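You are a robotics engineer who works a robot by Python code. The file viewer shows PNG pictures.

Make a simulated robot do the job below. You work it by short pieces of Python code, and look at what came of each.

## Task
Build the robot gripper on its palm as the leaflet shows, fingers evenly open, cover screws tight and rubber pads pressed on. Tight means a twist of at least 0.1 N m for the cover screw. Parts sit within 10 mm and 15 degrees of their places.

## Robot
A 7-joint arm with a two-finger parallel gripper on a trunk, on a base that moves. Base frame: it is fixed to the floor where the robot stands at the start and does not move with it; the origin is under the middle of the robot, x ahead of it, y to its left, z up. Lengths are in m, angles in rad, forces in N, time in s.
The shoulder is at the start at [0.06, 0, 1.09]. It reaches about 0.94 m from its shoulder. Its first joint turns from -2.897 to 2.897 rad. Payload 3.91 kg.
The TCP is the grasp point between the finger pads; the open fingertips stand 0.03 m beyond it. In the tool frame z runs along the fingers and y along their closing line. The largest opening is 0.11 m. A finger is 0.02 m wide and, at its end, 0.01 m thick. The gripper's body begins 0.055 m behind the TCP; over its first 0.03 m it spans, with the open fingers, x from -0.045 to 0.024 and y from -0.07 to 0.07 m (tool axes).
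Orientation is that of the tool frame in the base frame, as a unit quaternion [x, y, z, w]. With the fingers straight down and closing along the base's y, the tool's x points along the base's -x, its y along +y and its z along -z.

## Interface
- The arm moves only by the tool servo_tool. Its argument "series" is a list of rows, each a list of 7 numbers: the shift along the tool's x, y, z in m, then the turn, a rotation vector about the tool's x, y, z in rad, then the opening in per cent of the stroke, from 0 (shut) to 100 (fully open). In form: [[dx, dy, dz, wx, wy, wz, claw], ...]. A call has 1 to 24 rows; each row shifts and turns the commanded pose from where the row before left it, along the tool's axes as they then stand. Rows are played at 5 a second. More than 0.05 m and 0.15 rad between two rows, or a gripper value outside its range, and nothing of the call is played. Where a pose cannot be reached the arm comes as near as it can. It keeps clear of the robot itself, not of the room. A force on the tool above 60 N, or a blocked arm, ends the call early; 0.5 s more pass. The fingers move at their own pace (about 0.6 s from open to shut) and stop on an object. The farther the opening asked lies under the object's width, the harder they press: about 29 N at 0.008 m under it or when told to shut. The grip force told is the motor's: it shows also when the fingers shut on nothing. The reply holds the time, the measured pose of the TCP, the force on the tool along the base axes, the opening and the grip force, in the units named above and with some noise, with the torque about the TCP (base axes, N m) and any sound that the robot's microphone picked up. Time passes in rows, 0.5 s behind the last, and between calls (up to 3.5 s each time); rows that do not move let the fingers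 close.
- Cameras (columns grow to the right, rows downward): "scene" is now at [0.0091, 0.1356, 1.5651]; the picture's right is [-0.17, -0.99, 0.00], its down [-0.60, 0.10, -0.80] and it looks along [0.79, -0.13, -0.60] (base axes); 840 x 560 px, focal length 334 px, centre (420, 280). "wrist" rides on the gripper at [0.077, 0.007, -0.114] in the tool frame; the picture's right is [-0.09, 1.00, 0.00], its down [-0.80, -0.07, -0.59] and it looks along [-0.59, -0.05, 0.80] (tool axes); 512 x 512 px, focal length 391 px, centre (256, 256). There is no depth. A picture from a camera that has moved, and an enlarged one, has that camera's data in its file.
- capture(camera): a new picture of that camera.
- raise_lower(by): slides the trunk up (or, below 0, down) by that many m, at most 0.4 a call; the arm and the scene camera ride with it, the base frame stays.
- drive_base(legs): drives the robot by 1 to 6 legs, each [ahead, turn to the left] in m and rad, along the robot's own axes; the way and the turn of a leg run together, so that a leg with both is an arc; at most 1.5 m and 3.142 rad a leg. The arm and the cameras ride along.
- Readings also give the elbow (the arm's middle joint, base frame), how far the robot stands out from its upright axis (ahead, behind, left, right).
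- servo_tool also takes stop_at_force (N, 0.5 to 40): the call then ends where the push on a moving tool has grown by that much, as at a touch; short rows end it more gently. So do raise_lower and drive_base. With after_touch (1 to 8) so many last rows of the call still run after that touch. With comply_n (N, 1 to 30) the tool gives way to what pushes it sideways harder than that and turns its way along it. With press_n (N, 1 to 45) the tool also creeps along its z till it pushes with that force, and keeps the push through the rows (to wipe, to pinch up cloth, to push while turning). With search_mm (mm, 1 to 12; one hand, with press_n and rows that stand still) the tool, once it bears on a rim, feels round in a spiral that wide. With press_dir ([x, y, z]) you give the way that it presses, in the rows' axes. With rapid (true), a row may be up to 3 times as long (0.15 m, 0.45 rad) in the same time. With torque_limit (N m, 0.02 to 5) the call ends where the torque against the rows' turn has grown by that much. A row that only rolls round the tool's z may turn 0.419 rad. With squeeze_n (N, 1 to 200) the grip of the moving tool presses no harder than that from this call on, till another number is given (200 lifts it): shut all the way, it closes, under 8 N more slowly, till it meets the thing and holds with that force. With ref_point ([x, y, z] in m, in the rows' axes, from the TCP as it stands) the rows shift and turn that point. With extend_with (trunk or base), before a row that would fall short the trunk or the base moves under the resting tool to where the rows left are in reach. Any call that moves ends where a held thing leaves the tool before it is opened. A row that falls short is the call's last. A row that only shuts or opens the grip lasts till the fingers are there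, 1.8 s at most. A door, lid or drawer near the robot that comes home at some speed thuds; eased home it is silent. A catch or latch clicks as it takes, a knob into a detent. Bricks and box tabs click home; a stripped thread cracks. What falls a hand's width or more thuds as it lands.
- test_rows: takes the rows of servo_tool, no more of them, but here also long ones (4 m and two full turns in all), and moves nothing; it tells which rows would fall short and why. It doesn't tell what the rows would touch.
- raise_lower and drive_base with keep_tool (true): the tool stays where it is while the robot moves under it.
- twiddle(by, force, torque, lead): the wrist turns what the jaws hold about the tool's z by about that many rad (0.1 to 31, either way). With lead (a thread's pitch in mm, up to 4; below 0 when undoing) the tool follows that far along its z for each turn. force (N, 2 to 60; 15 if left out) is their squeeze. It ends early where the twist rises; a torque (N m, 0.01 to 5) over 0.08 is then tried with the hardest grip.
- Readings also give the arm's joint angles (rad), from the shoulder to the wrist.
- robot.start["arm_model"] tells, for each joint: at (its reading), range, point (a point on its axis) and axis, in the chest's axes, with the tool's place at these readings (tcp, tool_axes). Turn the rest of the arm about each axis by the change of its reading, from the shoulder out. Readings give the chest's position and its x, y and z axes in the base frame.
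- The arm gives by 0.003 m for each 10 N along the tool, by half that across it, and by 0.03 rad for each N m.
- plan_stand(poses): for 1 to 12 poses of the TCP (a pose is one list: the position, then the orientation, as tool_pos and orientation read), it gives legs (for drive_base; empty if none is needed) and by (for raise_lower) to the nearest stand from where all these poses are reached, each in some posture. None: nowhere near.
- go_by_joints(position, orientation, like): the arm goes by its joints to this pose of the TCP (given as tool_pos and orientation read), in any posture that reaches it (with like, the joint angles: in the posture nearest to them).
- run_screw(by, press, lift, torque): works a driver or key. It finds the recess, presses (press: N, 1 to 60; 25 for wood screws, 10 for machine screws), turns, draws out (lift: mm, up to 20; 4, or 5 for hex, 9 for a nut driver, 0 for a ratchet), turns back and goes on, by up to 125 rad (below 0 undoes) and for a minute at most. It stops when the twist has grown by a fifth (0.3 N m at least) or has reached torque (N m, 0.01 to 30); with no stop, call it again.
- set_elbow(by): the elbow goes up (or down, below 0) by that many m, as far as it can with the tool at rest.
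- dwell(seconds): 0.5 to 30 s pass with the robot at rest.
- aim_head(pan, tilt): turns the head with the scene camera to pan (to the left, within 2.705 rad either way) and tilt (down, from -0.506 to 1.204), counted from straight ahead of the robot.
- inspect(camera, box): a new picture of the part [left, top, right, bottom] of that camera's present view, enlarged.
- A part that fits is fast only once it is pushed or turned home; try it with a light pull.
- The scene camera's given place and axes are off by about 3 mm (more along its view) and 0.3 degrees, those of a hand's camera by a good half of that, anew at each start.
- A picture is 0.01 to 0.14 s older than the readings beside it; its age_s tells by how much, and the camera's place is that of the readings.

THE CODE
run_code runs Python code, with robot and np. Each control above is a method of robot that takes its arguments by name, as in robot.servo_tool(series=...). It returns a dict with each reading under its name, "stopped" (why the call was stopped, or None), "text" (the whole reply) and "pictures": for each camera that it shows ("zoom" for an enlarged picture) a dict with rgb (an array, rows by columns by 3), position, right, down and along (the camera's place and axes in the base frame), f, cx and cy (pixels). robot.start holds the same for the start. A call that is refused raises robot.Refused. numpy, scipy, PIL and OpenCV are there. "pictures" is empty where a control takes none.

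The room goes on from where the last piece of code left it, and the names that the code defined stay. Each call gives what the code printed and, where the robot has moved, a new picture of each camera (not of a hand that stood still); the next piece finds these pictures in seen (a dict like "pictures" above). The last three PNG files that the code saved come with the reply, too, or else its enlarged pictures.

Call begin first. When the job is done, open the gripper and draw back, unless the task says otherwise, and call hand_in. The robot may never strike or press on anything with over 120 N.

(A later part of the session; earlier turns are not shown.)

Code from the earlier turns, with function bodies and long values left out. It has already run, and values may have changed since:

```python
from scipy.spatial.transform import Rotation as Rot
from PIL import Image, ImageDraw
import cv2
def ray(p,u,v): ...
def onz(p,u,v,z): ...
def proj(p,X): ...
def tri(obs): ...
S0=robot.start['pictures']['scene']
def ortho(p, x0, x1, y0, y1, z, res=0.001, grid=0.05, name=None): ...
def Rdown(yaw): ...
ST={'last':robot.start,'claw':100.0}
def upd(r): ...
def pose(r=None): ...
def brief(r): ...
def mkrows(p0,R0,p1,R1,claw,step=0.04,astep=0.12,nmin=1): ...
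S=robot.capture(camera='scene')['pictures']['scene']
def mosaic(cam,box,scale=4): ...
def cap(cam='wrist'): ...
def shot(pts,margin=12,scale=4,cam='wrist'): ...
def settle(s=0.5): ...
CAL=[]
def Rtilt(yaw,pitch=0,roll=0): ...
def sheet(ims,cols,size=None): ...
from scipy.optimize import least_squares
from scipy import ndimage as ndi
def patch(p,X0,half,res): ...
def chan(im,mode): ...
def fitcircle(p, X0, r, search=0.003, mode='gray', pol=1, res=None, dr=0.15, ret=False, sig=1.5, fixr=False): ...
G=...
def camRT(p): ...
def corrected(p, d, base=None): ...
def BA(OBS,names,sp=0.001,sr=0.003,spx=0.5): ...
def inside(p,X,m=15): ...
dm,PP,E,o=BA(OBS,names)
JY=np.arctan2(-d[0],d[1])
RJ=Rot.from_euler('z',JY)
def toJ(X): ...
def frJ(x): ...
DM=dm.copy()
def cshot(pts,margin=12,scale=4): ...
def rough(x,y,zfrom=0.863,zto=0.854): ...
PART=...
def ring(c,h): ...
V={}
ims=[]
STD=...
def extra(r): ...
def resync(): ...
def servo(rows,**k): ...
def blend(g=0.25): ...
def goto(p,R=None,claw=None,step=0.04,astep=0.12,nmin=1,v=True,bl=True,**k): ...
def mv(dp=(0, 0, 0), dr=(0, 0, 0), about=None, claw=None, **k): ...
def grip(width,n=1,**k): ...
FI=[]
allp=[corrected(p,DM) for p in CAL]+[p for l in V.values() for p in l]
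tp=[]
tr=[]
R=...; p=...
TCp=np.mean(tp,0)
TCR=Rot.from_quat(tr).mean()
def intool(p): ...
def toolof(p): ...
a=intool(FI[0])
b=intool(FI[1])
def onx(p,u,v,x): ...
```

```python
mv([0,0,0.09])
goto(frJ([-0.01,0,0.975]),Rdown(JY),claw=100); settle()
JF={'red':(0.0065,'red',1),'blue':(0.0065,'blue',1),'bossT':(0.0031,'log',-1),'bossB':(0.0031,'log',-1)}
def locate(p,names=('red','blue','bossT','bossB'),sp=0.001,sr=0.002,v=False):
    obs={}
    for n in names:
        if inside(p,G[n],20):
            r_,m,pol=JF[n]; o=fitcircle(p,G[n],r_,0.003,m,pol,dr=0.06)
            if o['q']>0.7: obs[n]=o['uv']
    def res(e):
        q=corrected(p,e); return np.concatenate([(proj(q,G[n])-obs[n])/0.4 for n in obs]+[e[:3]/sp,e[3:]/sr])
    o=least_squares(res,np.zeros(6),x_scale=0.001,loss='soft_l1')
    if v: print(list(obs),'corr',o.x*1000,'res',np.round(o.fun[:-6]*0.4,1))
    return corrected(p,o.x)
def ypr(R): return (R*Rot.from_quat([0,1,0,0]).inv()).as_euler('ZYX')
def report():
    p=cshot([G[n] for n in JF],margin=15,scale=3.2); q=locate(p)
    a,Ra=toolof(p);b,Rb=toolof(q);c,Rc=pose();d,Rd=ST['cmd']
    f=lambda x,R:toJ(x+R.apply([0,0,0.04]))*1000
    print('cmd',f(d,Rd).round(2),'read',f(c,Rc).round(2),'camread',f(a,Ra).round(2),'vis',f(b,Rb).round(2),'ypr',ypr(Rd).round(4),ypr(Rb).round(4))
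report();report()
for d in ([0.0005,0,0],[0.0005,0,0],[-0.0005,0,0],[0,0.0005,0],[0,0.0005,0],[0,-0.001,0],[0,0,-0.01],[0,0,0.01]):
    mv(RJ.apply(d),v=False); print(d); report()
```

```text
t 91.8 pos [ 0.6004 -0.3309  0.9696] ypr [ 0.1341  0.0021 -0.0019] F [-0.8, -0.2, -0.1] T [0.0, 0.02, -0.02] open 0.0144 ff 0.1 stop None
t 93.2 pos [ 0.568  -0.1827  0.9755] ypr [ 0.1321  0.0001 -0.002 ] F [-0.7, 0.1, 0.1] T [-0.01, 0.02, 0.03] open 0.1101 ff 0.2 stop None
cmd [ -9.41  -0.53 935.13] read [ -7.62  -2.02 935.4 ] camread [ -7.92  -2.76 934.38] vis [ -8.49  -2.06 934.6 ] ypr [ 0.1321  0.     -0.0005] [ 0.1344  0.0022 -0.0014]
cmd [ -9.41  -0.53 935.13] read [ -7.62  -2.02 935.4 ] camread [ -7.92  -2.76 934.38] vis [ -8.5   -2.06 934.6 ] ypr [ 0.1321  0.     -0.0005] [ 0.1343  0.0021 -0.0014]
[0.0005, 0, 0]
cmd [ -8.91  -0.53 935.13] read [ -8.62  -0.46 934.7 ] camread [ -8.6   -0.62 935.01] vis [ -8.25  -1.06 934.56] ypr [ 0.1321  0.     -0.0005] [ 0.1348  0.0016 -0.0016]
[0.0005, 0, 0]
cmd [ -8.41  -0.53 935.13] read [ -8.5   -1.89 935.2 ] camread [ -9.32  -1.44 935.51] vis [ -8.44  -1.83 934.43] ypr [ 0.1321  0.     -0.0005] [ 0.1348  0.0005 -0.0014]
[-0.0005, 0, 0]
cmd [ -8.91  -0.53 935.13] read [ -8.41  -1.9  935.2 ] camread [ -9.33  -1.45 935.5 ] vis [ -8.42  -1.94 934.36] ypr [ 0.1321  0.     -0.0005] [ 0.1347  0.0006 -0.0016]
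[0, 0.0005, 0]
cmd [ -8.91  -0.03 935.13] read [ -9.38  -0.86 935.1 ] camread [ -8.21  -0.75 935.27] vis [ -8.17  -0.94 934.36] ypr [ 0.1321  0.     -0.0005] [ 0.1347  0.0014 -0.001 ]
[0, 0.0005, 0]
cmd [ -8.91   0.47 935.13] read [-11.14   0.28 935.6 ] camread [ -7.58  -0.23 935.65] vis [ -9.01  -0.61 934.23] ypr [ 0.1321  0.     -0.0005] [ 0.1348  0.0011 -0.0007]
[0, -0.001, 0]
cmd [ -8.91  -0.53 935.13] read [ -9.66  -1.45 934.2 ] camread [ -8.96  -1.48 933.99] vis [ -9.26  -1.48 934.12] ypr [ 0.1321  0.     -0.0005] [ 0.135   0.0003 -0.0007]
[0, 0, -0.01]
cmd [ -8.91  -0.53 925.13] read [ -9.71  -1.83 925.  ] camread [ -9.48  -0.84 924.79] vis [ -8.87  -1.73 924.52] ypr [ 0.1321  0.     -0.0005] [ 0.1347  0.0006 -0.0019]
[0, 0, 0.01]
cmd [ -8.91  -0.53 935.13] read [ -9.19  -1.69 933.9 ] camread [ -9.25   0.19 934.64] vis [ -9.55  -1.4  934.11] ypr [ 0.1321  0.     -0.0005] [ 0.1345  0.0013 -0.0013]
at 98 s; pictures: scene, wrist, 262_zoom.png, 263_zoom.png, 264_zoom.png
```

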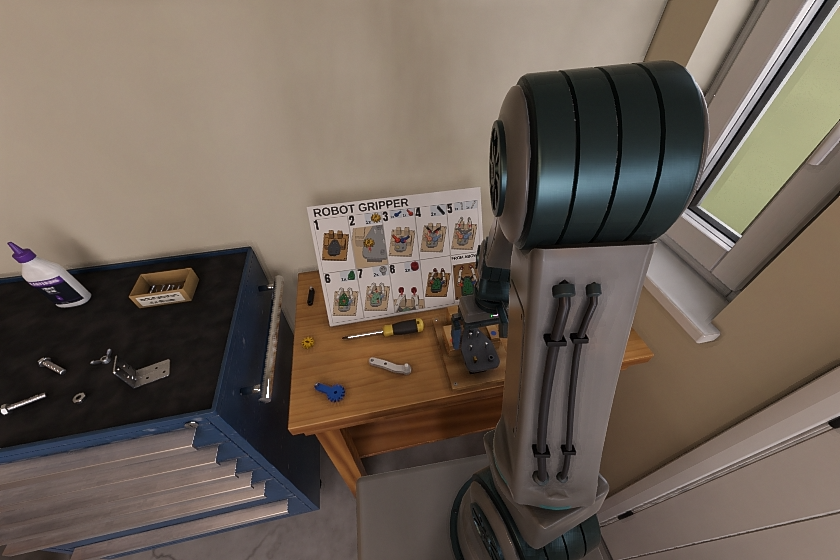

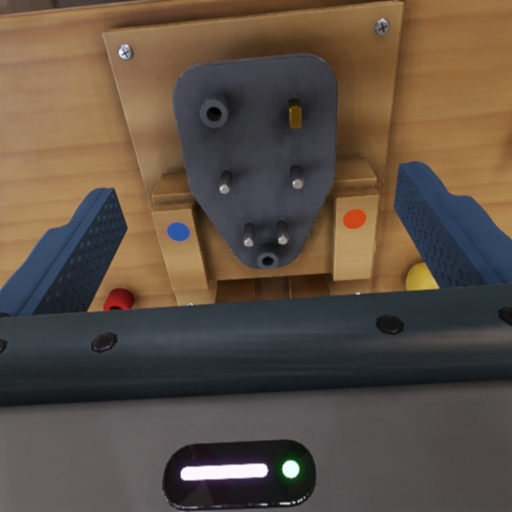

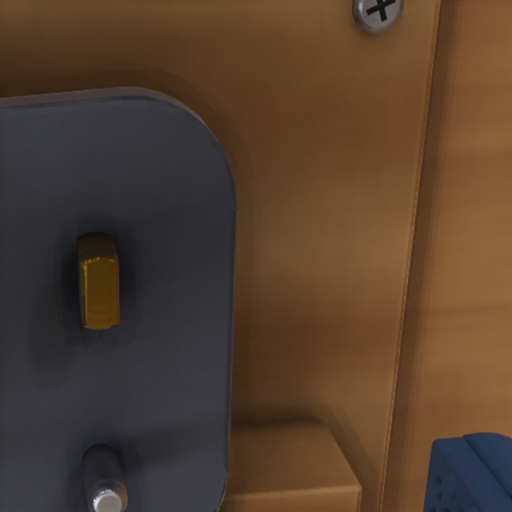

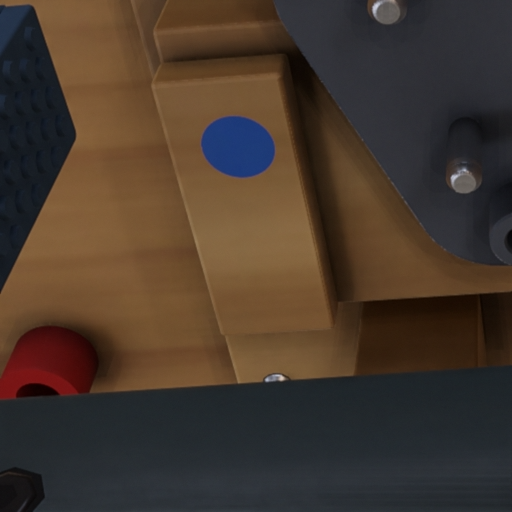

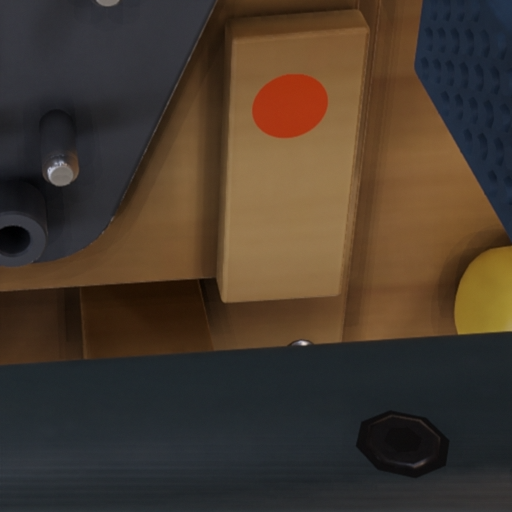

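```python
CQ=[corrected(p,dm+E[i]) for i,p in enumerate(CAL)]
def orthoJ(p,u0,u1,v0,v1,z,res=0.1,grid=5,gain=1.0):
    # jig frame in mm, up=+u, left=+v
    us=np.arange(u1,u0,-res); vs=np.arange(v1,v0,-res)
    U,Vv=np.meshgrid(us,vs,indexing='ij')
    X=frJ(np.stack([U,Vv,np.full_like(U,z)],-1).reshape(-1,3)/1000).reshape(U.shape+(3,))
    uv=proj(p,X).astype(np.float32)
    im=cv2.remap(np.ascontiguousarray(p['rgb']),uv[...,0]-0.5,uv[...,1]-0.5,cv2.INTER_CUBIC)
    if gain!=1: im=(255*(im/255.)**(1/gain)).astype(np.uint8)
    im=Image.fromarray(im);d=ImageDraw.Draw(im);col=(0,255,255)
    if grid:
        for x in np.arange(np.ceil(u0/grid)*grid,u1,grid):
            r=(u1-x)/res; d.text((2,r-5),'%g'%x,fill=col)
            for y in np.arange(np.ceil(v0/grid)*grid,v1,grid):
                c=(v1-y)/res; d.line([(c-2,r),(c+2,r)],fill=col); d.line([(c,r-2),(c,r+2)],fill=col)
        for y in np.arange(np.ceil(v0/grid)*grid,v1,grid):
            c=(v1-y)/res; d.text((c-6,2),'%g'%y,fill=col)
    im.J=(u1,v1,res)
    return im
sheet([orthoJ(CQ[i],-42,-18,6,30,912,res=0.05,grid=2,gain=1.5) for i in (0,2,4,5,8,10)],3).save('a.png')
sheet([orthoJ(CQ[i],-70,130,-80,80,900,res=0.25,grid=10,gain=1.3) for i in (0,4)],2).save('b.png')
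```

```text
at 98 s; pictures: a.png, b.png
```

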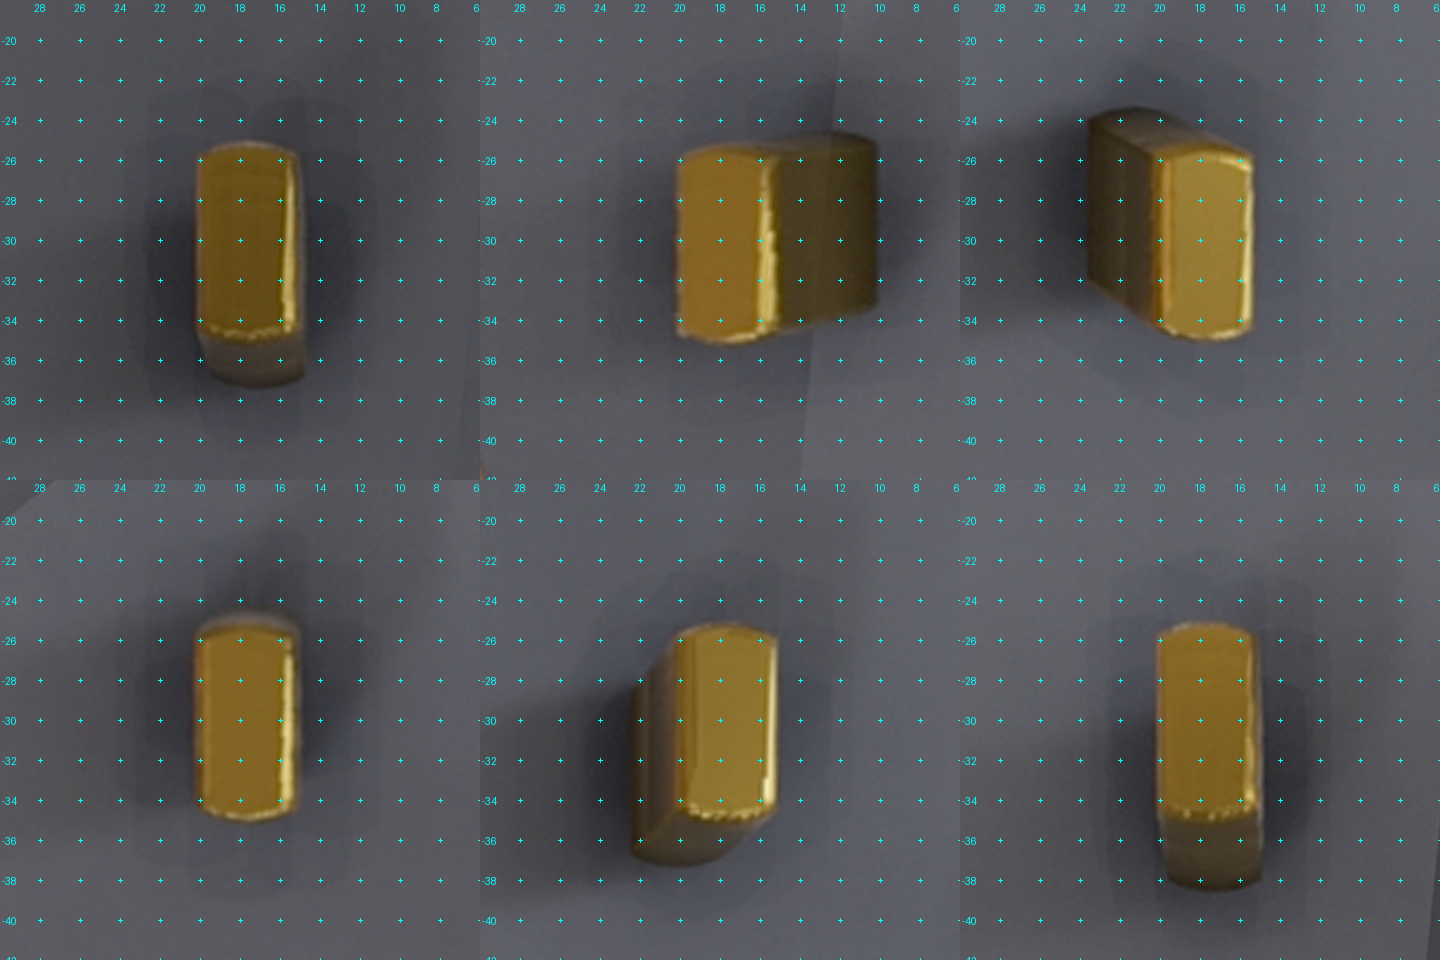

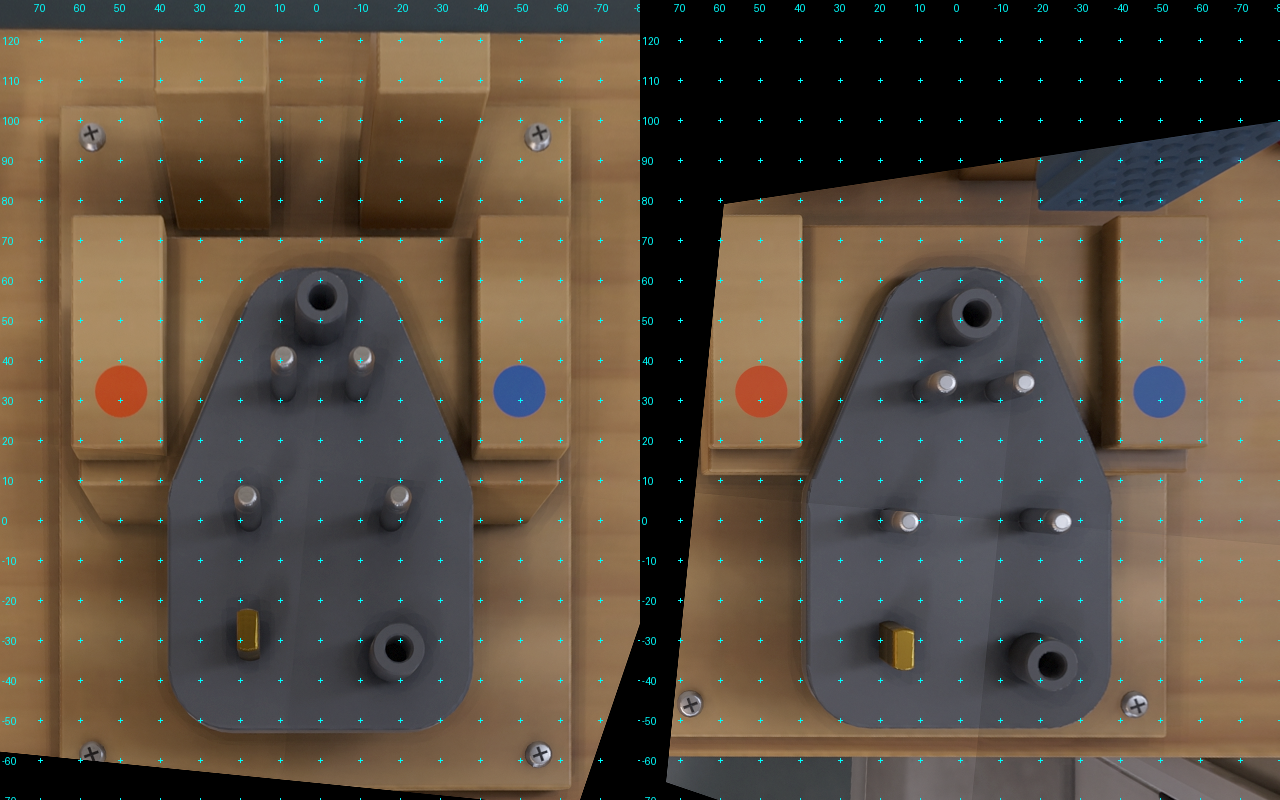

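```python
RESM=0.05
def raster(draw,ext=(-60,110,-60,60)):
    W=int((ext[1]-ext[0])/RESM);H=int((ext[3]-ext[2])/RESM); m=np.zeros((H,W),np.uint8)
    T=lambda P:np.round((np.array(P,float)-[ext[0],ext[2]])/RESM*16).astype(np.int32)
    class D:
        def poly(s,P,v=1): cv2.fillPoly(m,[T(P)],v,shift=4)
        def circ(s,c,r,v=1): cv2.circle(m,tuple(int(a) for a in T(c)),int(r/RESM*16),v,-1,shift=4)
        def bar(s,a,b,r,v=1):
            a=np.array(a,float);b=np.array(b,float);n=np.array([-(b-a)[1],(b-a)[0]]);n=n/np.linalg.norm(n)*r
            s.poly([a+n,b+n,b-n,a-n],v);s.circ(a,r,v);s.circ(b,r,v)
    draw(D()); return m,ext
def mkmodel(draw,t,sp=0.5):
    m,ext=raster(draw); cs,_=cv2.findContours(m,cv2.RETR_LIST,cv2.CHAIN_APPROX_NONE)
    P=[];N=[]
    for c in cs:
        c=c[:,0,:].astype(float)
        if len(c)<30: continue
        c=ndi.gaussian_filter1d(c,3,axis=0,mode='wrap'); d=np.roll(c,-3,0)-np.roll(c,3,0); n=np.stack([d[:,1],-d[:,0]],1); n/=np.linalg.norm(n,axis=1)[:,None]+1e-9
        tst=np.round(c+3*n).astype(int)
        if m[tst[:,1],tst[:,0]].mean()>0.5: n=-n
        k=int(sp/RESM); P.append(c[::k]*RESM+[ext[0],ext[2]]);N.append(n[::k])
    return dict(P=np.vstack(P)/1000,N=np.vstack(N),mask=m,ext=ext,t=t/1000)
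def inmodel(M,xy):
    ij=np.round((xy*1000-[M['ext'][0],M['ext'][2]])/RESM).astype(int); H,W=M['mask'].shape
    ok=(ij[:,0]>=0)&(ij[:,0]<W)&(ij[:,1]>=0)&(ij[:,1]<H); out=np.zeros(len(xy),bool); out[ok]=M['mask'][ij[ok,1],ij[ok,0]]>0; return out
def gear(d,z,phase,prof):
    d.circ((0,0),prof[0][0])
    for k in range(z):
        a=np.radians(phase+360/z*k); Rm=np.array([[np.cos(a),-np.sin(a)],[np.sin(a),np.cos(a)]])
        pts=[(prof[0][0]-1,prof[0][1])]+list(prof); pts=pts+[(r,-w) for r,w in pts[::-1]]
        d.poly(np.array(pts)@Rm.T)
def d_yel(d):
    gear(d,10,18,[(9.4,1.7),(11.3,1.9),(12.5,1.7),(13.7,1.2),(14.8,0.5)])
    a=np.arcsin(3.0/5.6); th=np.linspace(-a,a,12); arc=np.stack([5.6*np.cos(th),5.6*np.sin(th)],1)
    d.poly(np.vstack([arc,-arc]),0)
def d_glink(d):
    gear(d,14,6.43,[(14.4,1.8),(16.3,1.9),(17.5,1.7),(18.7,1.2),(19.8,0.55)]); d.bar((0,0),(45.5,0),7.0); d.circ((0,0),3.5,0)
def d_klink(d):
    d.bar((0,0),(45.5,0),6.7); d.circ((0,0),3.5,0)
MOD={'yel':mkmodel(d_yel,9),'glink':mkmodel(d_glink,9),'klink':mkmodel(d_klink,9)}
def edgeset(M,c,R,campos):
    # c: origin on the top face, R: part axes (z up)
    cam=R.inv().apply(campos-c); P=M['P'];N=M['N']
    face=((cam[:2]-P)*N).sum(1)>0
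    vis=face.copy()
    for f in np.linspace(0.1,1,8):
        s=f*M['t']/(cam[2]+M['t']); xy=P+N*0.00015+(cam[:2]-P)*s; vis&=~inmodel(M,xy)
    P3=np.vstack([np.c_[P,np.zeros(len(P))],np.c_[P[vis],np.full(vis.sum(),-M['t'])]]); N3=np.c_[np.vstack([N,N[vis]]),np.zeros(len(P3))]
    w=np.r_[np.where(face,0.5,1.0),np.full(vis.sum(),0.7)]
    return P3,N3,w
def fitmodel(p,M,c,R,free='xyr',ranges=(1.5,1.0,0.6,0.4,0.3),keep=None,v=True,gain=1.4):
    img=ndi.gaussian_filter(np.log(p['rgb'].astype(np.float32)+15),(1.0,1.0,0)); c=np.array(c,float); H,W=img.shape[:2]
    idx=['xyzabr'.index(k) for k in free]
    def app(x):
        d=np.zeros(6);d[idx]=x; return c+R.apply(d[:3]),R*Rot.from_rotvec(d[3:])
    for rg in ranges:
        P3,N3,w=edgeset(M,c,R,p['position'])
        Xw=c+R.apply(P3)
        if keep is not None:
            k=keep(P3*1000,Xw); P3,N3,w,Xw=P3[k],N3[k],w[k],Xw[k]
        uv=proj(p,Xw); T3=np.c_[-N3[:,1],N3[:,0],N3[:,2]]; tg=proj(p,Xw+R.apply(T3)*0.0002)-uv; tg/=np.linalg.norm(tg,axis=1)[:,None]; n=np.c_[tg[:,1],-tg[:,0]]
        ppm=p['f']/np.linalg.norm(c-p['position'])/1000
        t=np.arange(-rg*ppm-1,rg*ppm+1.01,0.5); Q=uv[:,None]+t[None,:,None]*n[:,None]-0.5
        prof=np.stack([ndi.map_coordinates(img[...,k],[Q[...,1],Q[...,0]],order=1,mode='nearest') for k in range(3)],-1)
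        g=np.linalg.norm(np.gradient(prof,axis=1),axis=-1); gw=g*np.exp(-0.5*(t/(rg*ppm))**2)
        a=gw.argmax(1); st=g[np.arange(len(a)),a]
        ok=(a>0)&(a<len(t)-1)&(uv[:,0]>3)&(uv[:,0]<W-3)&(uv[:,1]>3)&(uv[:,1]<H-3)
        ww=w*np.clip(st/np.percentile(st,60),0,1)*ok; tgt=uv+t[a][:,None]*n
        def res(x):
            c2,R2=app(x); return np.r_[ww*((proj(p,c2+R2.apply(P3))-tgt)*n).sum(1)/ppm,x*1]
        o=least_squares(res,np.zeros(len(idx)),loss='cauchy',f_scale=max(rg/3,0.1),x_scale=[0.001 if i<3 else 0.03 for i in idx]); c,R=app(o.x)
    uv=proj(p,c+R.apply(P3)); im=(255*(p['rgb']/255.)**(1/gain)).astype(np.uint8)
    l,tp_=np.maximum(uv.min(0)-25,0).astype(int); r_,b=np.minimum(uv.max(0)+25,[W,H]).astype(int)
    s=min(700/(r_-l),700/(b-tp_)); im=cv2.resize(im[tp_:b,l:r_],None,fx=s,fy=s,interpolation=cv2.INTER_CUBIC)
    for (u,v_),w_ in zip((uv-[l,tp_])*s-0.5,ww): cv2.circle(im,(int(round(u)),int(round(v_))),1,(0,255,0) if w_>0.3 else (255,0,255),-1)
    rms=np.sqrt(np.median(o.fun[:len(ww)][ww>0.3]**2))
    if v: print('fit',c*1000,np.degrees(R.as_euler('ZYX')).round(2),'med %.3f'%rms)
    return c,R,im
Rz=lambda deg:Rot.from_euler('z',deg,degrees=True)
ims=[];FIT={}
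for n,m,c0,a in [('yel','yel',[0.6505,0.2215,0.859],56.5),('blu','glink',[0.5145,0.140,0.859],66.8),('red','glink',[0.6325,-0.4837,0.859],180),('kL','klink',[0.7805,0.2362,0.859],2),('kR','klink',[0.827,-0.4745,0.859],52)]:
    for p in V[n]:
        c,R,im=fitmodel(p,MOD[m],c0,Rz(a),ranges=(2,1.5,1,0.6,0.4,0.3)); ims.append(im); FIT.setdefault(n,[]).append((c,R))
        fitmodel(p,MOD[m],c,R,free='xyzr',ranges=(0.5,0.4,0.3))
sheet(ims,4).save('a.png')
```

```text
fit [649.8298 221.1659 859.    ] [56.53  0.    0.  ] med 0.042
fit [649.3354 221.144  860.4011] [56.54  0.    0.  ] med 0.035
fit [651.3277 222.012  859.    ] [56.51  0.    0.  ] med 0.032
fit [651.2294 221.7436 859.7164] [56.51  0.    0.  ] med 0.030
fit [514.6656 140.15   859.    ] [66.65  0.    0.  ] med 0.081
fit [513.8749 140.218  861.2237] [66.59  0.    0.  ] med 0.039
fit [514.5732 140.2121 859.    ] [66.58  0.    0.  ] med 0.077
fit [514.2179 139.3022 862.0065] [66.59  0.    0.  ] med 0.038
fit [ 632.3529 -483.5844  859.    ] [179.78   0.     0.  ] med 0.052
fit [ 632.1479 -483.5611  859.4803] [179.78   0.     0.  ] med 0.050
fit [780.4345 236.2693 859.    ] [1.84 0.   0.  ] med 0.057
fit [779.1937 236.1671 861.3637] [1.87 0.   0.  ] med 0.004
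fit [ 826.9782 -474.159   859.    ] [52.56  0.    0.  ] med 0.024
fit [ 826.8554 -474.0822  859.2351] [52.53  0.    0.  ] med 0.022
at 98 s; pictures: none, as the robot has not moved
```

View /workdir/runs/start0/a.png

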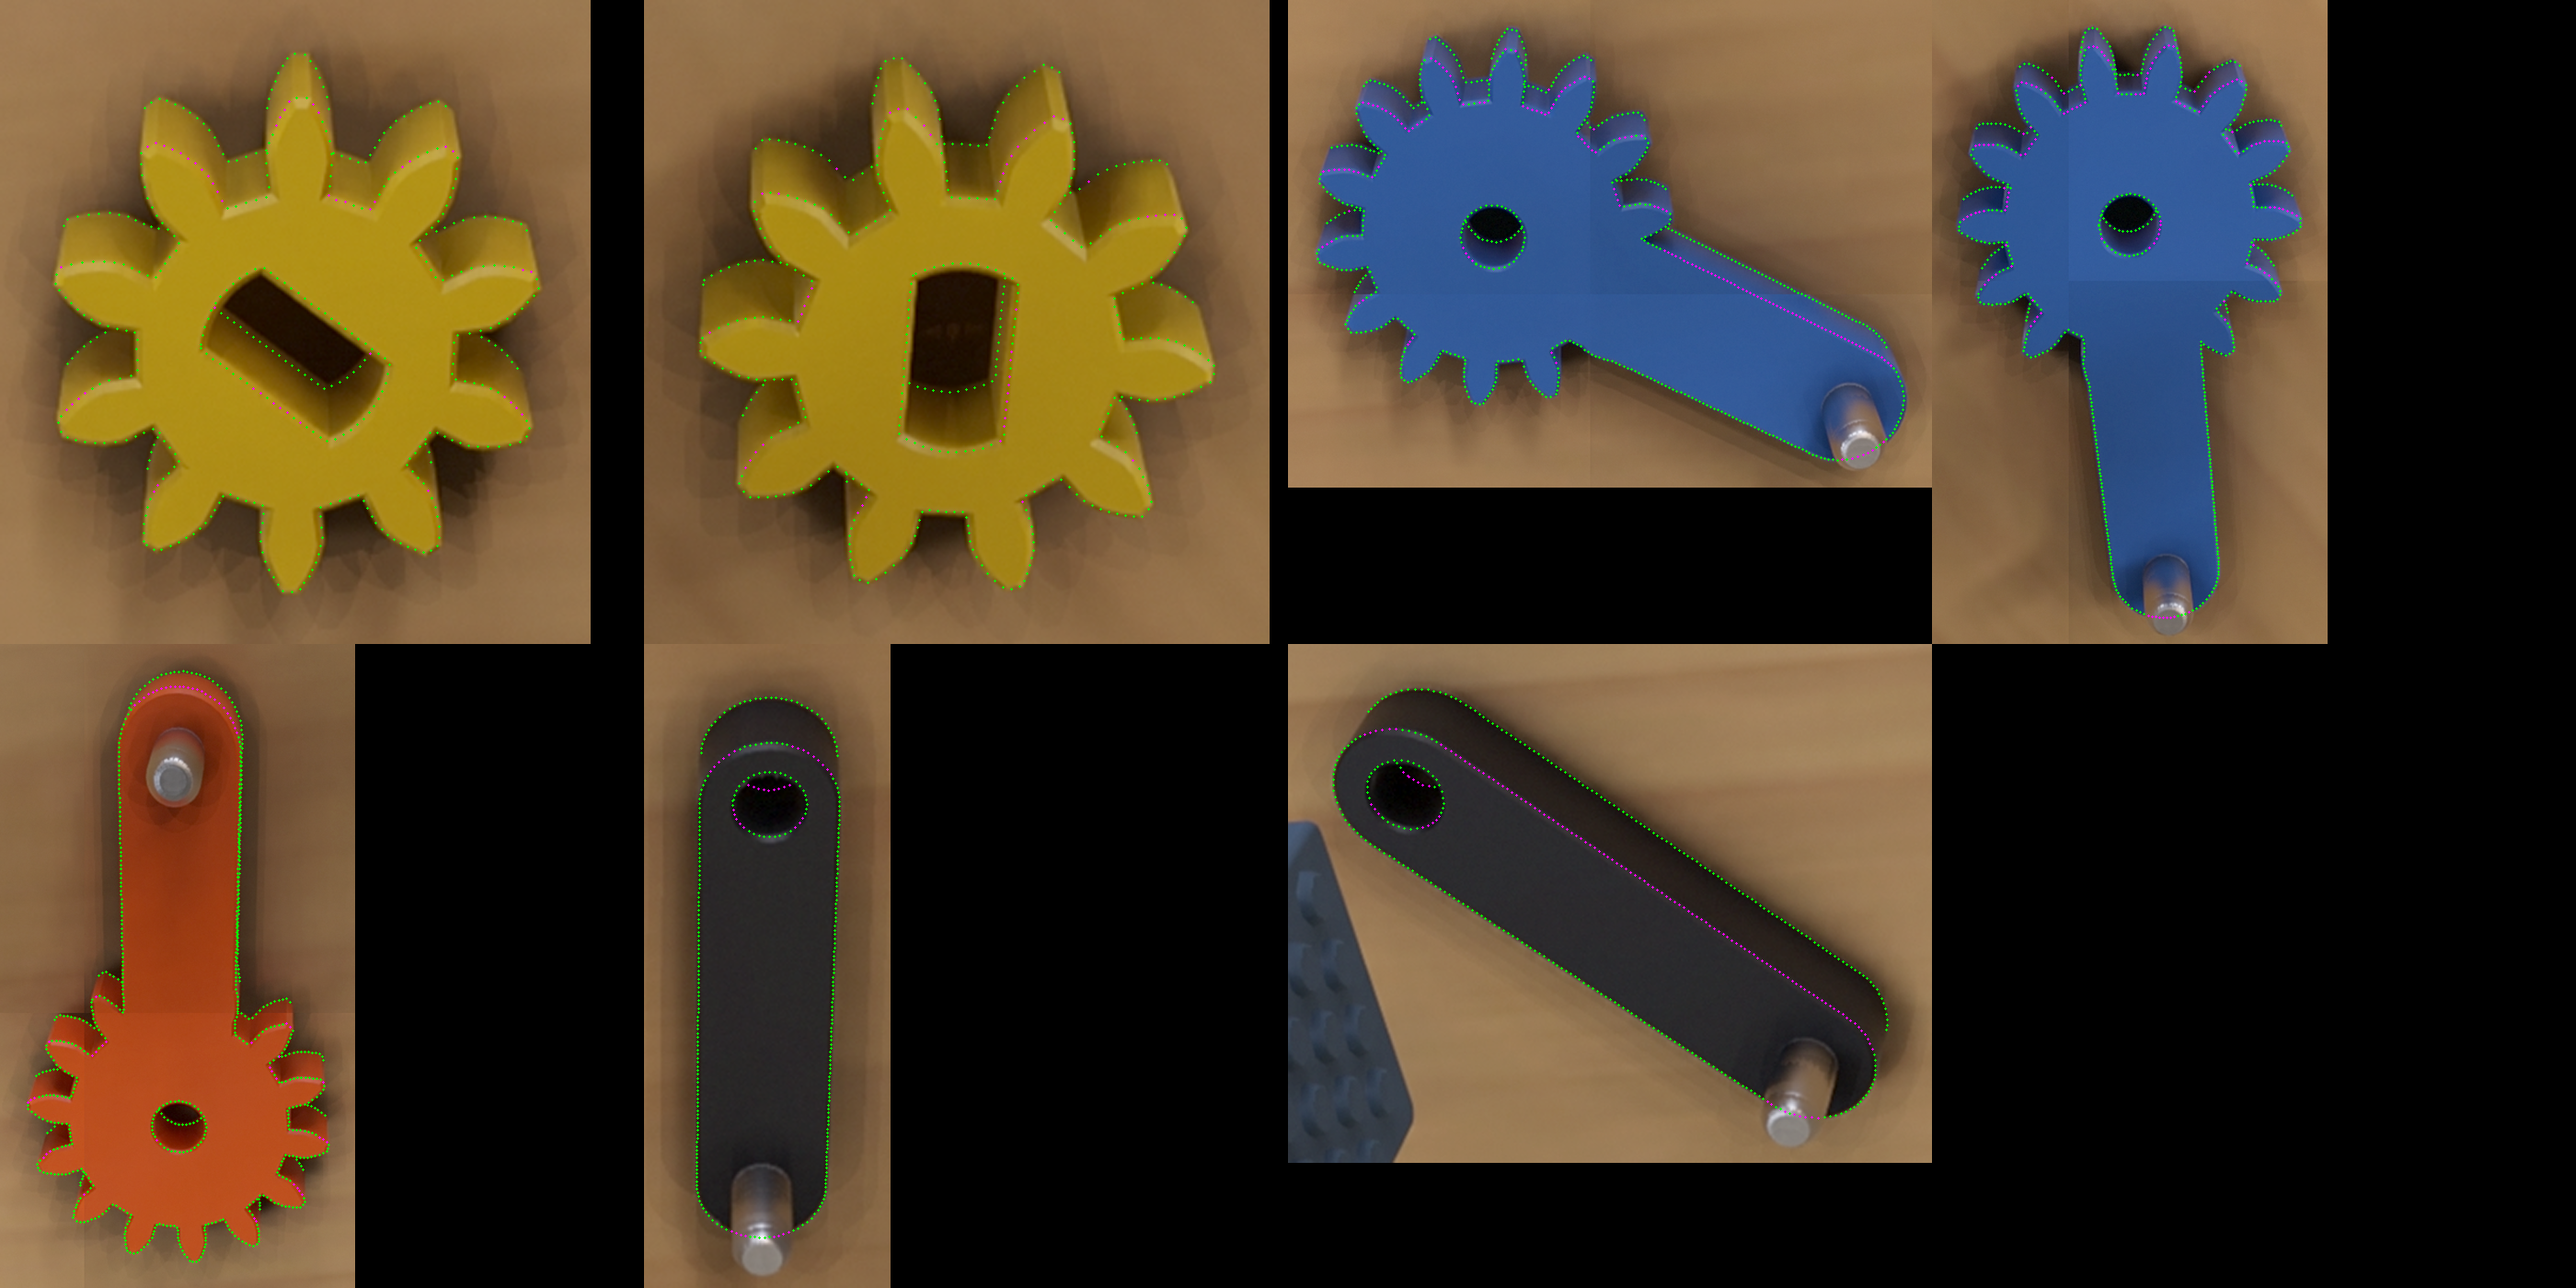

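```python
def save(ims,cols=None,size=None,name='a.png'):
    S_=sheet(ims,cols or len(ims),size)
    if S_.size[0]>1600: S_=S_.resize((1600,int(S_.size[1]*1600/S_.size[0])))
    S_.save(name)
FC=np.array([-0.0006,-0.00035,0.03])   # middle of the fingertips in the calibrated tool frame
def yawof(R): return R.as_euler('ZYX')[0]
def tyaw(R): return ypr(R)[0]
def wrap(a): return (a+np.pi)%(2*np.pi)-np.pi
def bbox(M,c,R):
    P=M['P'][::10]; return c+R.apply(np.vstack([np.c_[P,np.zeros(len(P))],np.c_[P,np.full(len(P),-M['t'])]]))
def notfinger(pt,Rt,op):
    # keep the points whose line of sight passes the fingers and the body
    def keep(Pm,Xw):
        X=Rt.inv().apply(Xw-pt); ok=np.ones(len(X),bool)
        for f in np.linspace(0.0,0.7,60):
            Y=X+(TCp-X)*f; ay=np.abs(Y[:,1]-FC[1])
            ok&=~((np.abs(Y[:,0]-FC[0])<0.0108)&(Y[:,2]<0.0305)&(ay>op/2-0.0008)&(ay<op/2+np.where(Y[:,2]>0.002,0.0115,0.017)))
        uv=proj(dict(position=TCp,right=TCR.as_matrix()[:,0],down=TCR.as_matrix()[:,1],along=TCR.as_matrix()[:,2],f=391.,cx=256.,cy=256.),X)
        return ok&(uv[:,1]<312-0.062*uv[:,0])
    return keep
def look(M,c,R,scale=4,free='xyr',ranges=(2.5,1.5,1,0.6,0.4,0.3)):
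    p=cshot(bbox(M,c,R),margin=8,scale=scale); pt,Rt=toolof(p)
    c,R,im=fitmodel(p,M,c,R,free=free,ranges=ranges,keep=notfinger(pt,Rt,ST['last']['opening']))
    return p,c,R,im
def align(M,c,R,g,dyaw,go=True):
    # g: grasp point in the part's frame; tool yaw = part yaw + dyaw
    p,c,R,im=look(M,c,R); pt,Rt=toolof(p)
    tip=pt+Rt.apply(FC); want=c+R.apply([g[0],g[1],0]); d=want-tip; d[2]=0
    da=wrap(yawof(R)+dyaw-tyaw(Rt))
    print('off',(d*1000).round(2),'dyaw',round(np.degrees(da),2),'tipz',round(tip[2]*1000,1),'lean',ypr(Rt)[1:].round(4))
    if go: mv(d,[0,0,da],v=False)
    return c,R,im
goto(frJ([0,0,1.0]),v=False)
c,R=np.array([0.6506,0.2216,0.8595]),Rz(56.5)
dy=np.radians(-54)
goto([0.62,0.2,0.98],Rdown(yawof(R)+dy),claw=40,v=False)
goto([c[0],c[1],0.897],Rdown(yawof(R)+dy)); settle()
c,R,im1=align(MOD['yel'],c,R,(0,0),dy)
c,R,im2=align(MOD['yel'],c,R,(0,0),dy,go=False)
save([im1,im2])
```

```text
t 102.2 pos [0.6508 0.2221 0.8974] ypr [ 0.042   0.0021 -0.004 ] F [0.7, -0.5, 0.8] T [0.02, 0.0, 0.0] open 0.0448 ff 0.1 stop None
fit [650.8567 221.9424 859.5   ] [55.83  0.    0.  ] med 0.063
off [0.49 0.13 0.  ] dyaw -0.51 tipz 866.2 lean [ 0.0002 -0.0021]
fit [651.1942 222.1415 859.5   ] [54.4  0.   0. ] med 0.062
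off [-0.18  1.52  0.  ] dyaw -1.43 tipz 866.2 lean [ 0.0006 -0.0014]
at 103 s; pictures: scene, wrist, a.png
```

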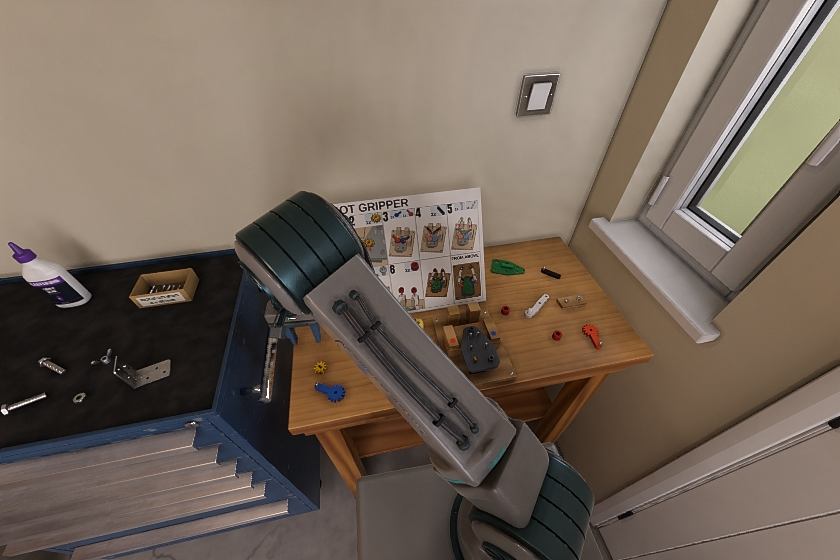

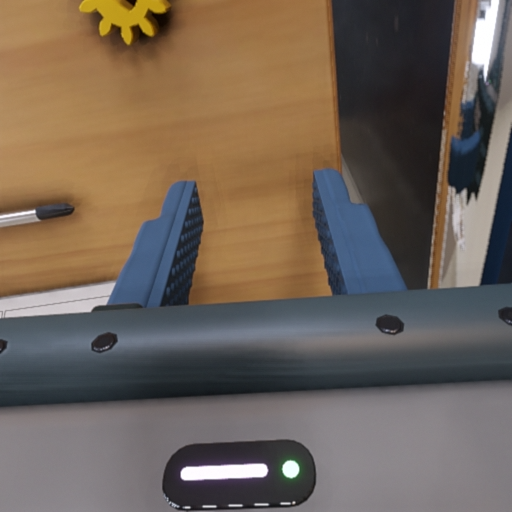

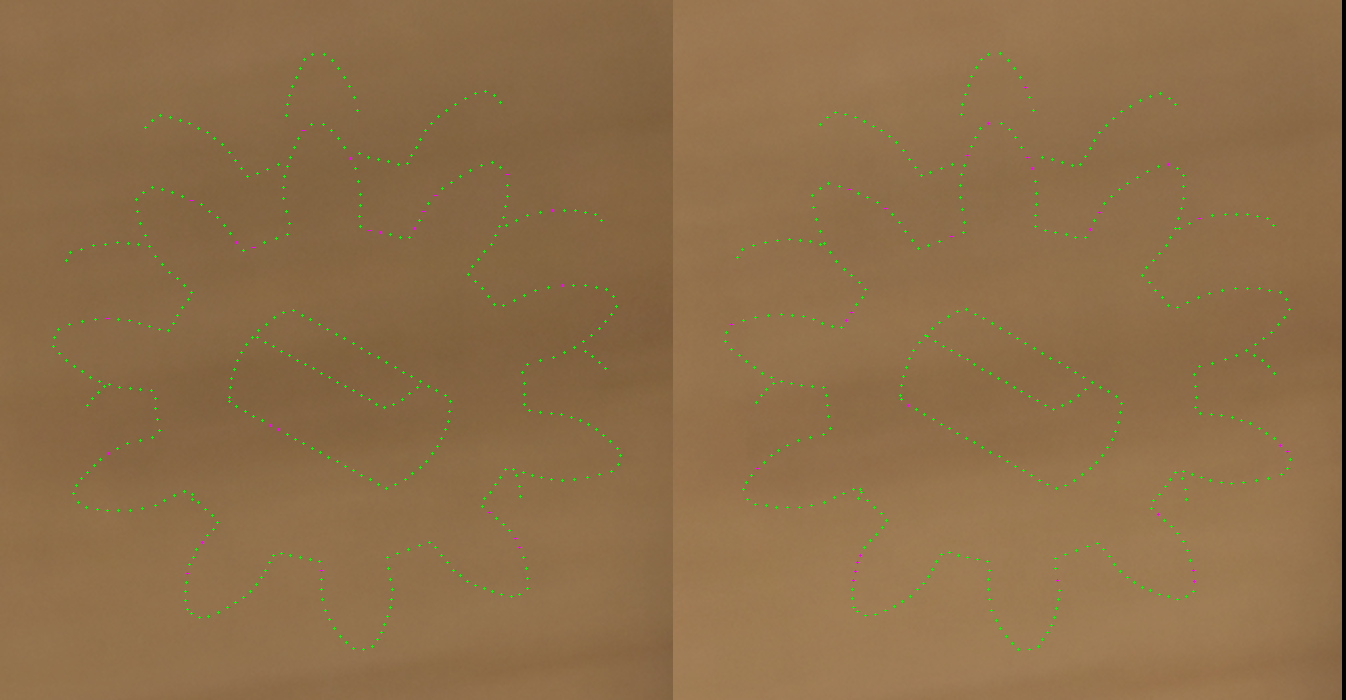

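```python
print(ST['last']['text'])
w=corrected(cap(),DM); cy_=onz(w,125,2,0.8595); print(cy_)
mv([0,0,0.05],step=0.02)
goto([cy_[0],cy_[1],0.945],Rdown(JY),claw=100,step=0.03); settle()
p=cshot(ring(cy_,0.03),margin=0,scale=4)
h=0.03
sc=robot.inspect(camera='scene',box=[285,320,385,420])['pictures']['zoom']
save([ortho(p,cy_[0]-h,cy_[0]+h,cy_[1]-h,cy_[1]+h,0.8595,res=h/300,grid=0.01),sc['rgb']])
```

```text
time: 103.2
tool_pos: [0.6509, 0.2209, 0.8961]
orientation: [-0.016, 1.0, -0.002, -0.001]
wrist_force: [0.0, 0.8, 0.8]
wrist_torque: [0.02, -0.01, 0.01]
opening: 0.0448
finger_force: 0.0
joint angles: [-0.826, 0.791, -0.255, 1.634, 0.264, 0.752, 0.506]
elbow: [0.4249, 0.0776, 1.3312]
joints allow a turn about the tool's z of: [2.967, -4.363]
trunk travel left (down, up): [-0.535, 0.075]
robot x, y, heading: [0.1787, -0.1552, 0.087]
stands out: [0.561, 0.251, 0.392, 0.258]
chest position: [0.1798, -0.157, 1.0917]
chest axes: [[0.996, 0.0895, 0.0], [-0.0895, 0.996, -0.0002], [0.0, 0.0002, 1.0]]
head pan, tilt: [-0.168, 0.799]
[0.5819 0.1821 0.8595]
t 104.1 pos [0.6517 0.2209 0.9463] ypr [ 0.032  0.    -0.002] F [-0.9, 0.7, -0.2] T [0.02, -0.02, 0.01] open 0.0448 ff 0.1 stop None
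t 105.1 pos [0.5837 0.1831 0.945 ] ypr [ 0.1341 -0.0063  0.0036] F [1.3, 0.0, -0.2] T [-0.04, 0.01, 0.01] open 0.11 ff 0.1 stop None
at 106 s; pictures: scene, wrist, a.png
```

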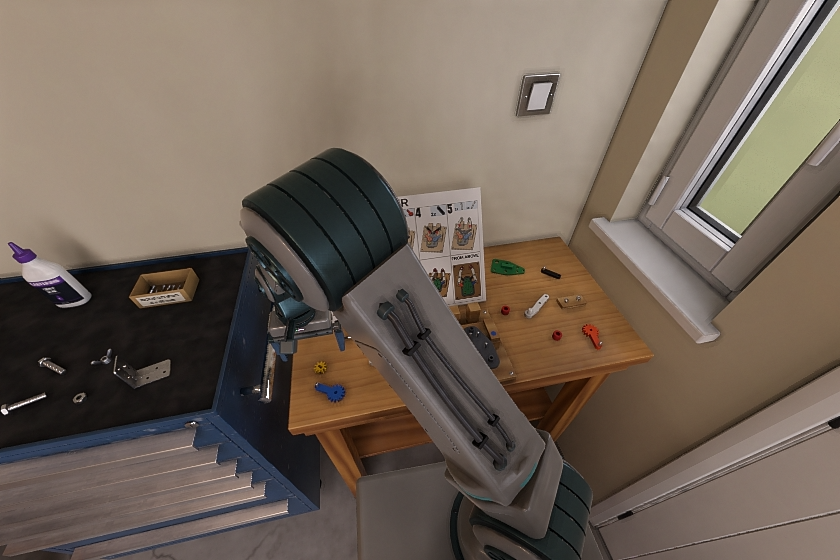

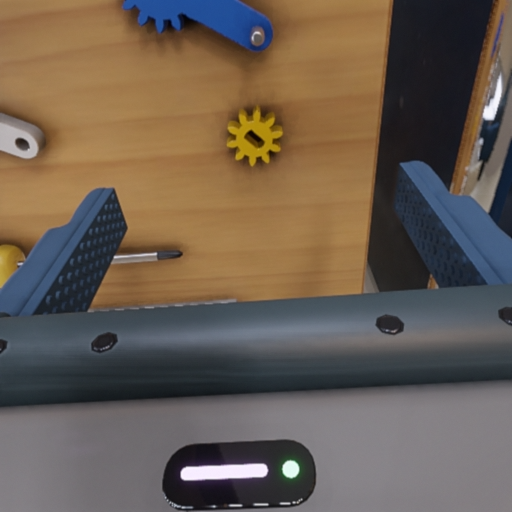

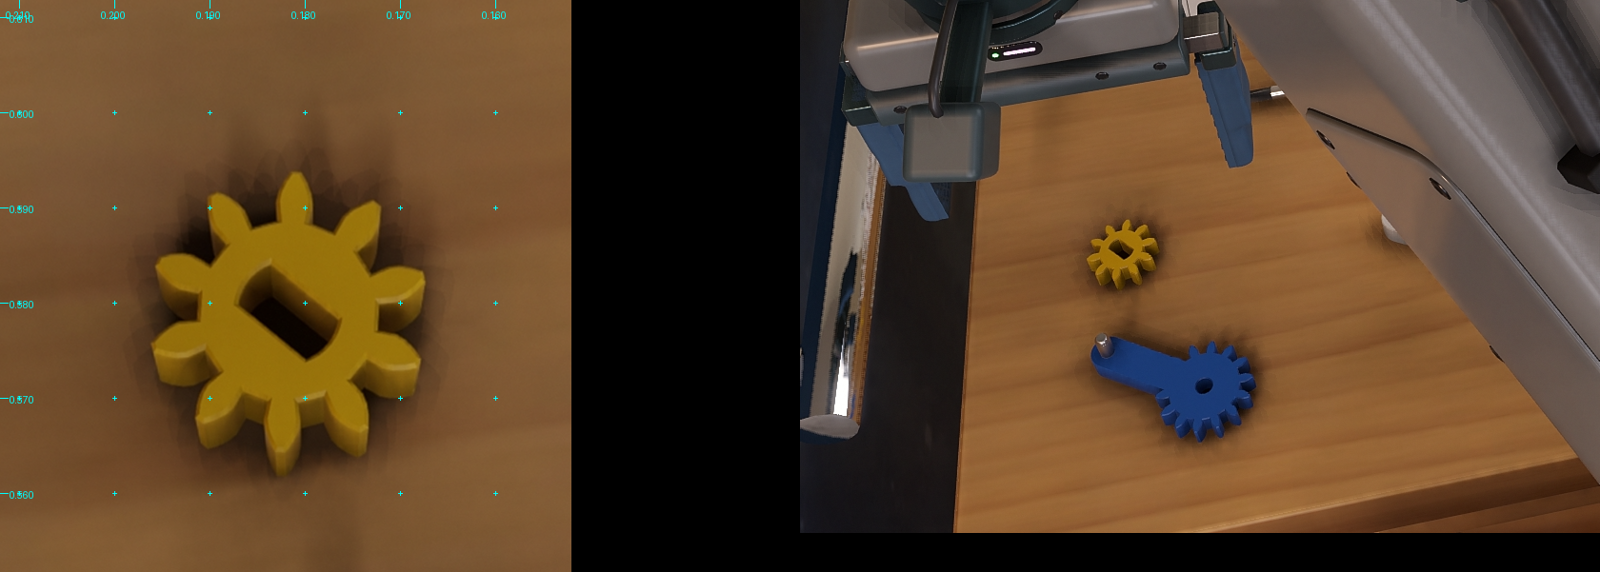

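```python
def facecolor(p,M,c,R,keep=None):
    P=M['P']-M['N']*0.0009; P=P[inmodel(M,P)]; P3=np.c_[P,np.zeros(len(P))]; X=c+R.apply(P3)
    if keep is not None: X=X[keep(P3*1000,X)]
    uv=proj(p,X).astype(int); H,W=p['rgb'].shape[:2]; uv=uv[(uv[:,0]>=0)&(uv[:,0]<W)&(uv[:,1]>=0)&(uv[:,1]<H)]
    return np.median(p['rgb'][uv[:,1],uv[:,0]],0)
def look(M,c,R,scale=4,free='xyr',ranges=(2.5,1.5,1,0.6,0.4,0.3)):
    p=cshot(bbox(M,c,R),margin=8,scale=scale); pt,Rt=toolof(p); k=notfinger(pt,Rt,ST['last']['opening'])
    c,R,im=fitmodel(p,M,c,R,free=free,ranges=ranges,keep=k); print('   colour',facecolor(p,M,c,R,k))
    return p,c,R,im
c,R,im0=fitmodel(p,MOD['yel'],[0.5791,0.1817,0.8595],Rz(51)); print(facecolor(p,MOD['yel'],c,R))
goto([c[0],c[1],0.90],Rdown(yawof(R)+dy),claw=38,step=0.02); settle()
c,R,im1=align(MOD['yel'],c,R,(0,0),dy)
c,R,im2=align(MOD['yel'],c,R,(0,0),dy,go=False)
save([im1,im2],size=500)
```

```text
fit [579.1195 181.8519 859.5   ] [50.74  0.    0.  ] med 0.033
[152. 114.  11.]
t 106.6 pos [0.5786 0.1806 0.9006] ypr [-0.056  -0.002   0.0001] F [0.6, 0.2, -1.0] T [0.0, -0.02, -0.02] open 0.0425 ff 0.2 stop None
fit [579.8735 181.6762 859.5   ] [50.73  0.    0.  ] med 0.035
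   colour [142. 104.  12.]
off [0.45 0.94 0.  ] dyaw -0.16 tipz 870.0 lean [-0.0014  0.0007]
fit [579.1201 182.4195 859.5   ] [50.69  0.    0.  ] med 0.029
   colour [129.  93.  10.]
off [-0.49  0.1   0.  ] dyaw 0.37 tipz 869.2 lean [-0.0008  0.0004]
at 108 s; pictures: scene, wrist, a.png
```

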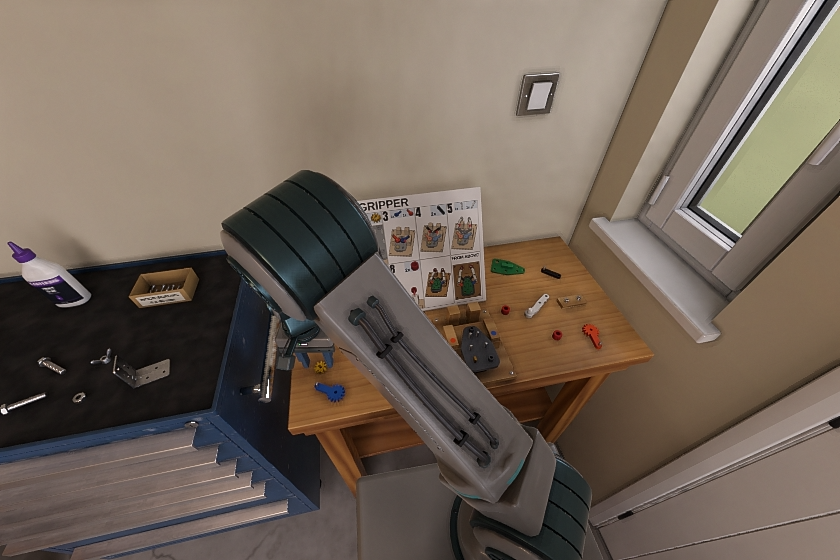

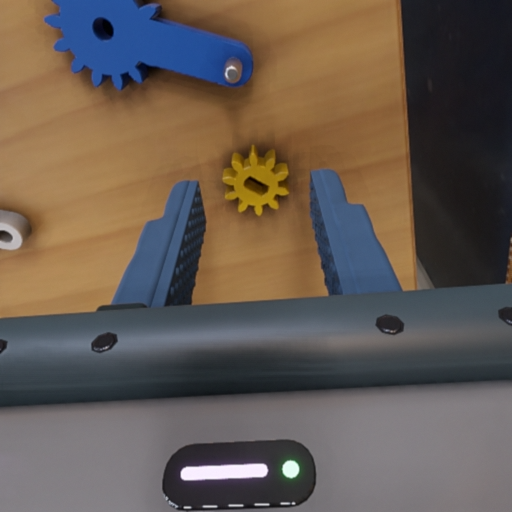

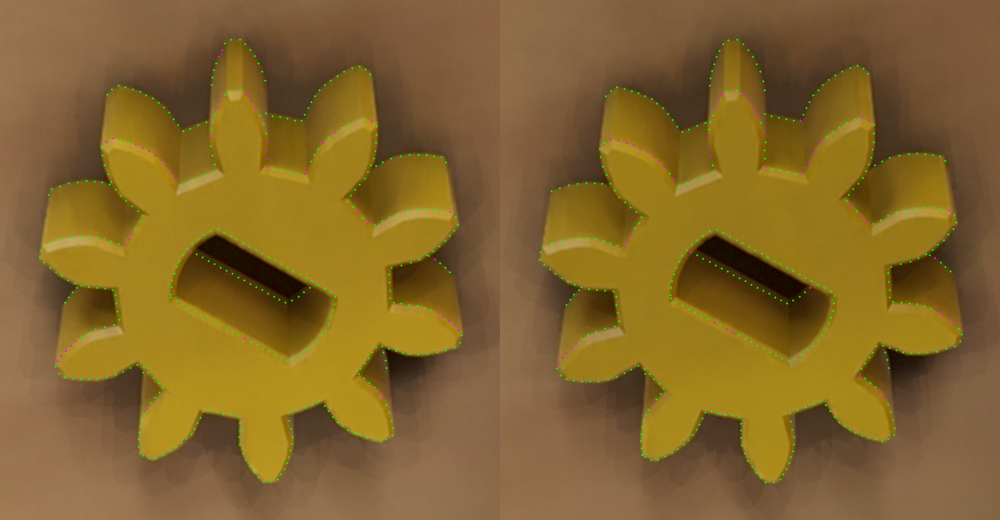

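```python
def touchgrip(c,R,up=0.001,sq=200):
    p,_=ST['cmd']
    goto([p[0],p[1],0.884],step=0.006,v=False,bl=False)
    r=mv([0,0,-0.008],step=0.001,stop_at_force=2.5)
    mv([0,0,up],v=False)
    grip(0,squeeze_n=5); grip(0,n=2,squeeze_n=sq)
def inhand(M,ct,Rt_,free='xyr',scale=4,ranges=(2.5,1.5,1,0.6,0.4,0.3),p=None):
    # ct,Rt_: the part's pose in the tool frame
    if p is None:
        pt,Rt=pose(); p=cshot(pt+Rt.apply(bbox(M,ct,Rt_)),margin=8,scale=scale)
    q=intool(p); k=notfinger(np.zeros(3),Rot.identity(),ST['last']['opening'])
    c2,R2,im=fitmodel(q,M,ct,Rt_,free=free,ranges=ranges,keep=k,v=False)
    print('in hand',(c2*1000).round(2),np.degrees((Rdown(0)*R2).as_euler('ZYX')).round(2),'colour',facecolor(q,M,c2,R2,k))
    return c2,R2,im
touchgrip(c,R)
ct=np.array([FC[0],FC[1],0.03+0.001-0.0095]); Rt_=Rdown(dy).inv()
ct,Rt_,im1=inhand(MOD['yel'],ct,Rt_)
mv([0,0,0.03],step=0.01)
ct,Rt_,im2=inhand(MOD['yel'],ct,Rt_)
_=inhand(MOD['yel'],ct,Rt_,free='xyzabr')
save([im1,im2],size=500)
```

```text
>> ["stopped in row 6: the force on the tool changed by as much as was asked; the commanded pose now lies on the row's line, as far along as the tool got"]
t 110.3 pos [0.5803 0.1824 0.8796] ypr [-0.064  -0.002   0.0001] F [-0.8, 0.2, 0.2] T [0.04, 0.0, -0.01] open 0.0425 ff 0.0 stop stopped in row 6: the force on the tool changed by as much as was asked; the commanded pose now lies on the row's line, as far along as the tool got
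t 112.2 pos [0.5794 0.183  0.8817] ypr [-0.064  -0.0021 -0.0019] F [-0.2, -0.2, -0.1] T [-0.03, -0.02, 0.02] open 0.028 ff 5.0 stop None
t 113.2 pos [0.5794 0.1828 0.8813] ypr [-0.064  -0.0021 -0.0019] F [0.5, 0.3, -0.5] T [0.0, -0.01, 0.01] open 0.0271 ff 28.2 stop None
in hand [-1.01 -0.33 21.5 ] [54.33  0.    0.  ] colour [118.  84.  10.]
t 114.3 pos [0.5788 0.1835 0.909 ] ypr [-0.064  -0.0021 -0.0019] F [0.3, -0.1, -1.2] T [-0.01, 0.04, -0.02] open 0.0271 ff 28.3 stop None
in hand [-0.96 -0.31 21.5 ] [54.47  0.    0.  ] colour [116.  84.  11.]
in hand [-1.14 -0.32 21.42] [54.54  1.05  2.22] colour [120.   87.5  12. ]
at 114 s; pictures: scene, wrist, a.png
```

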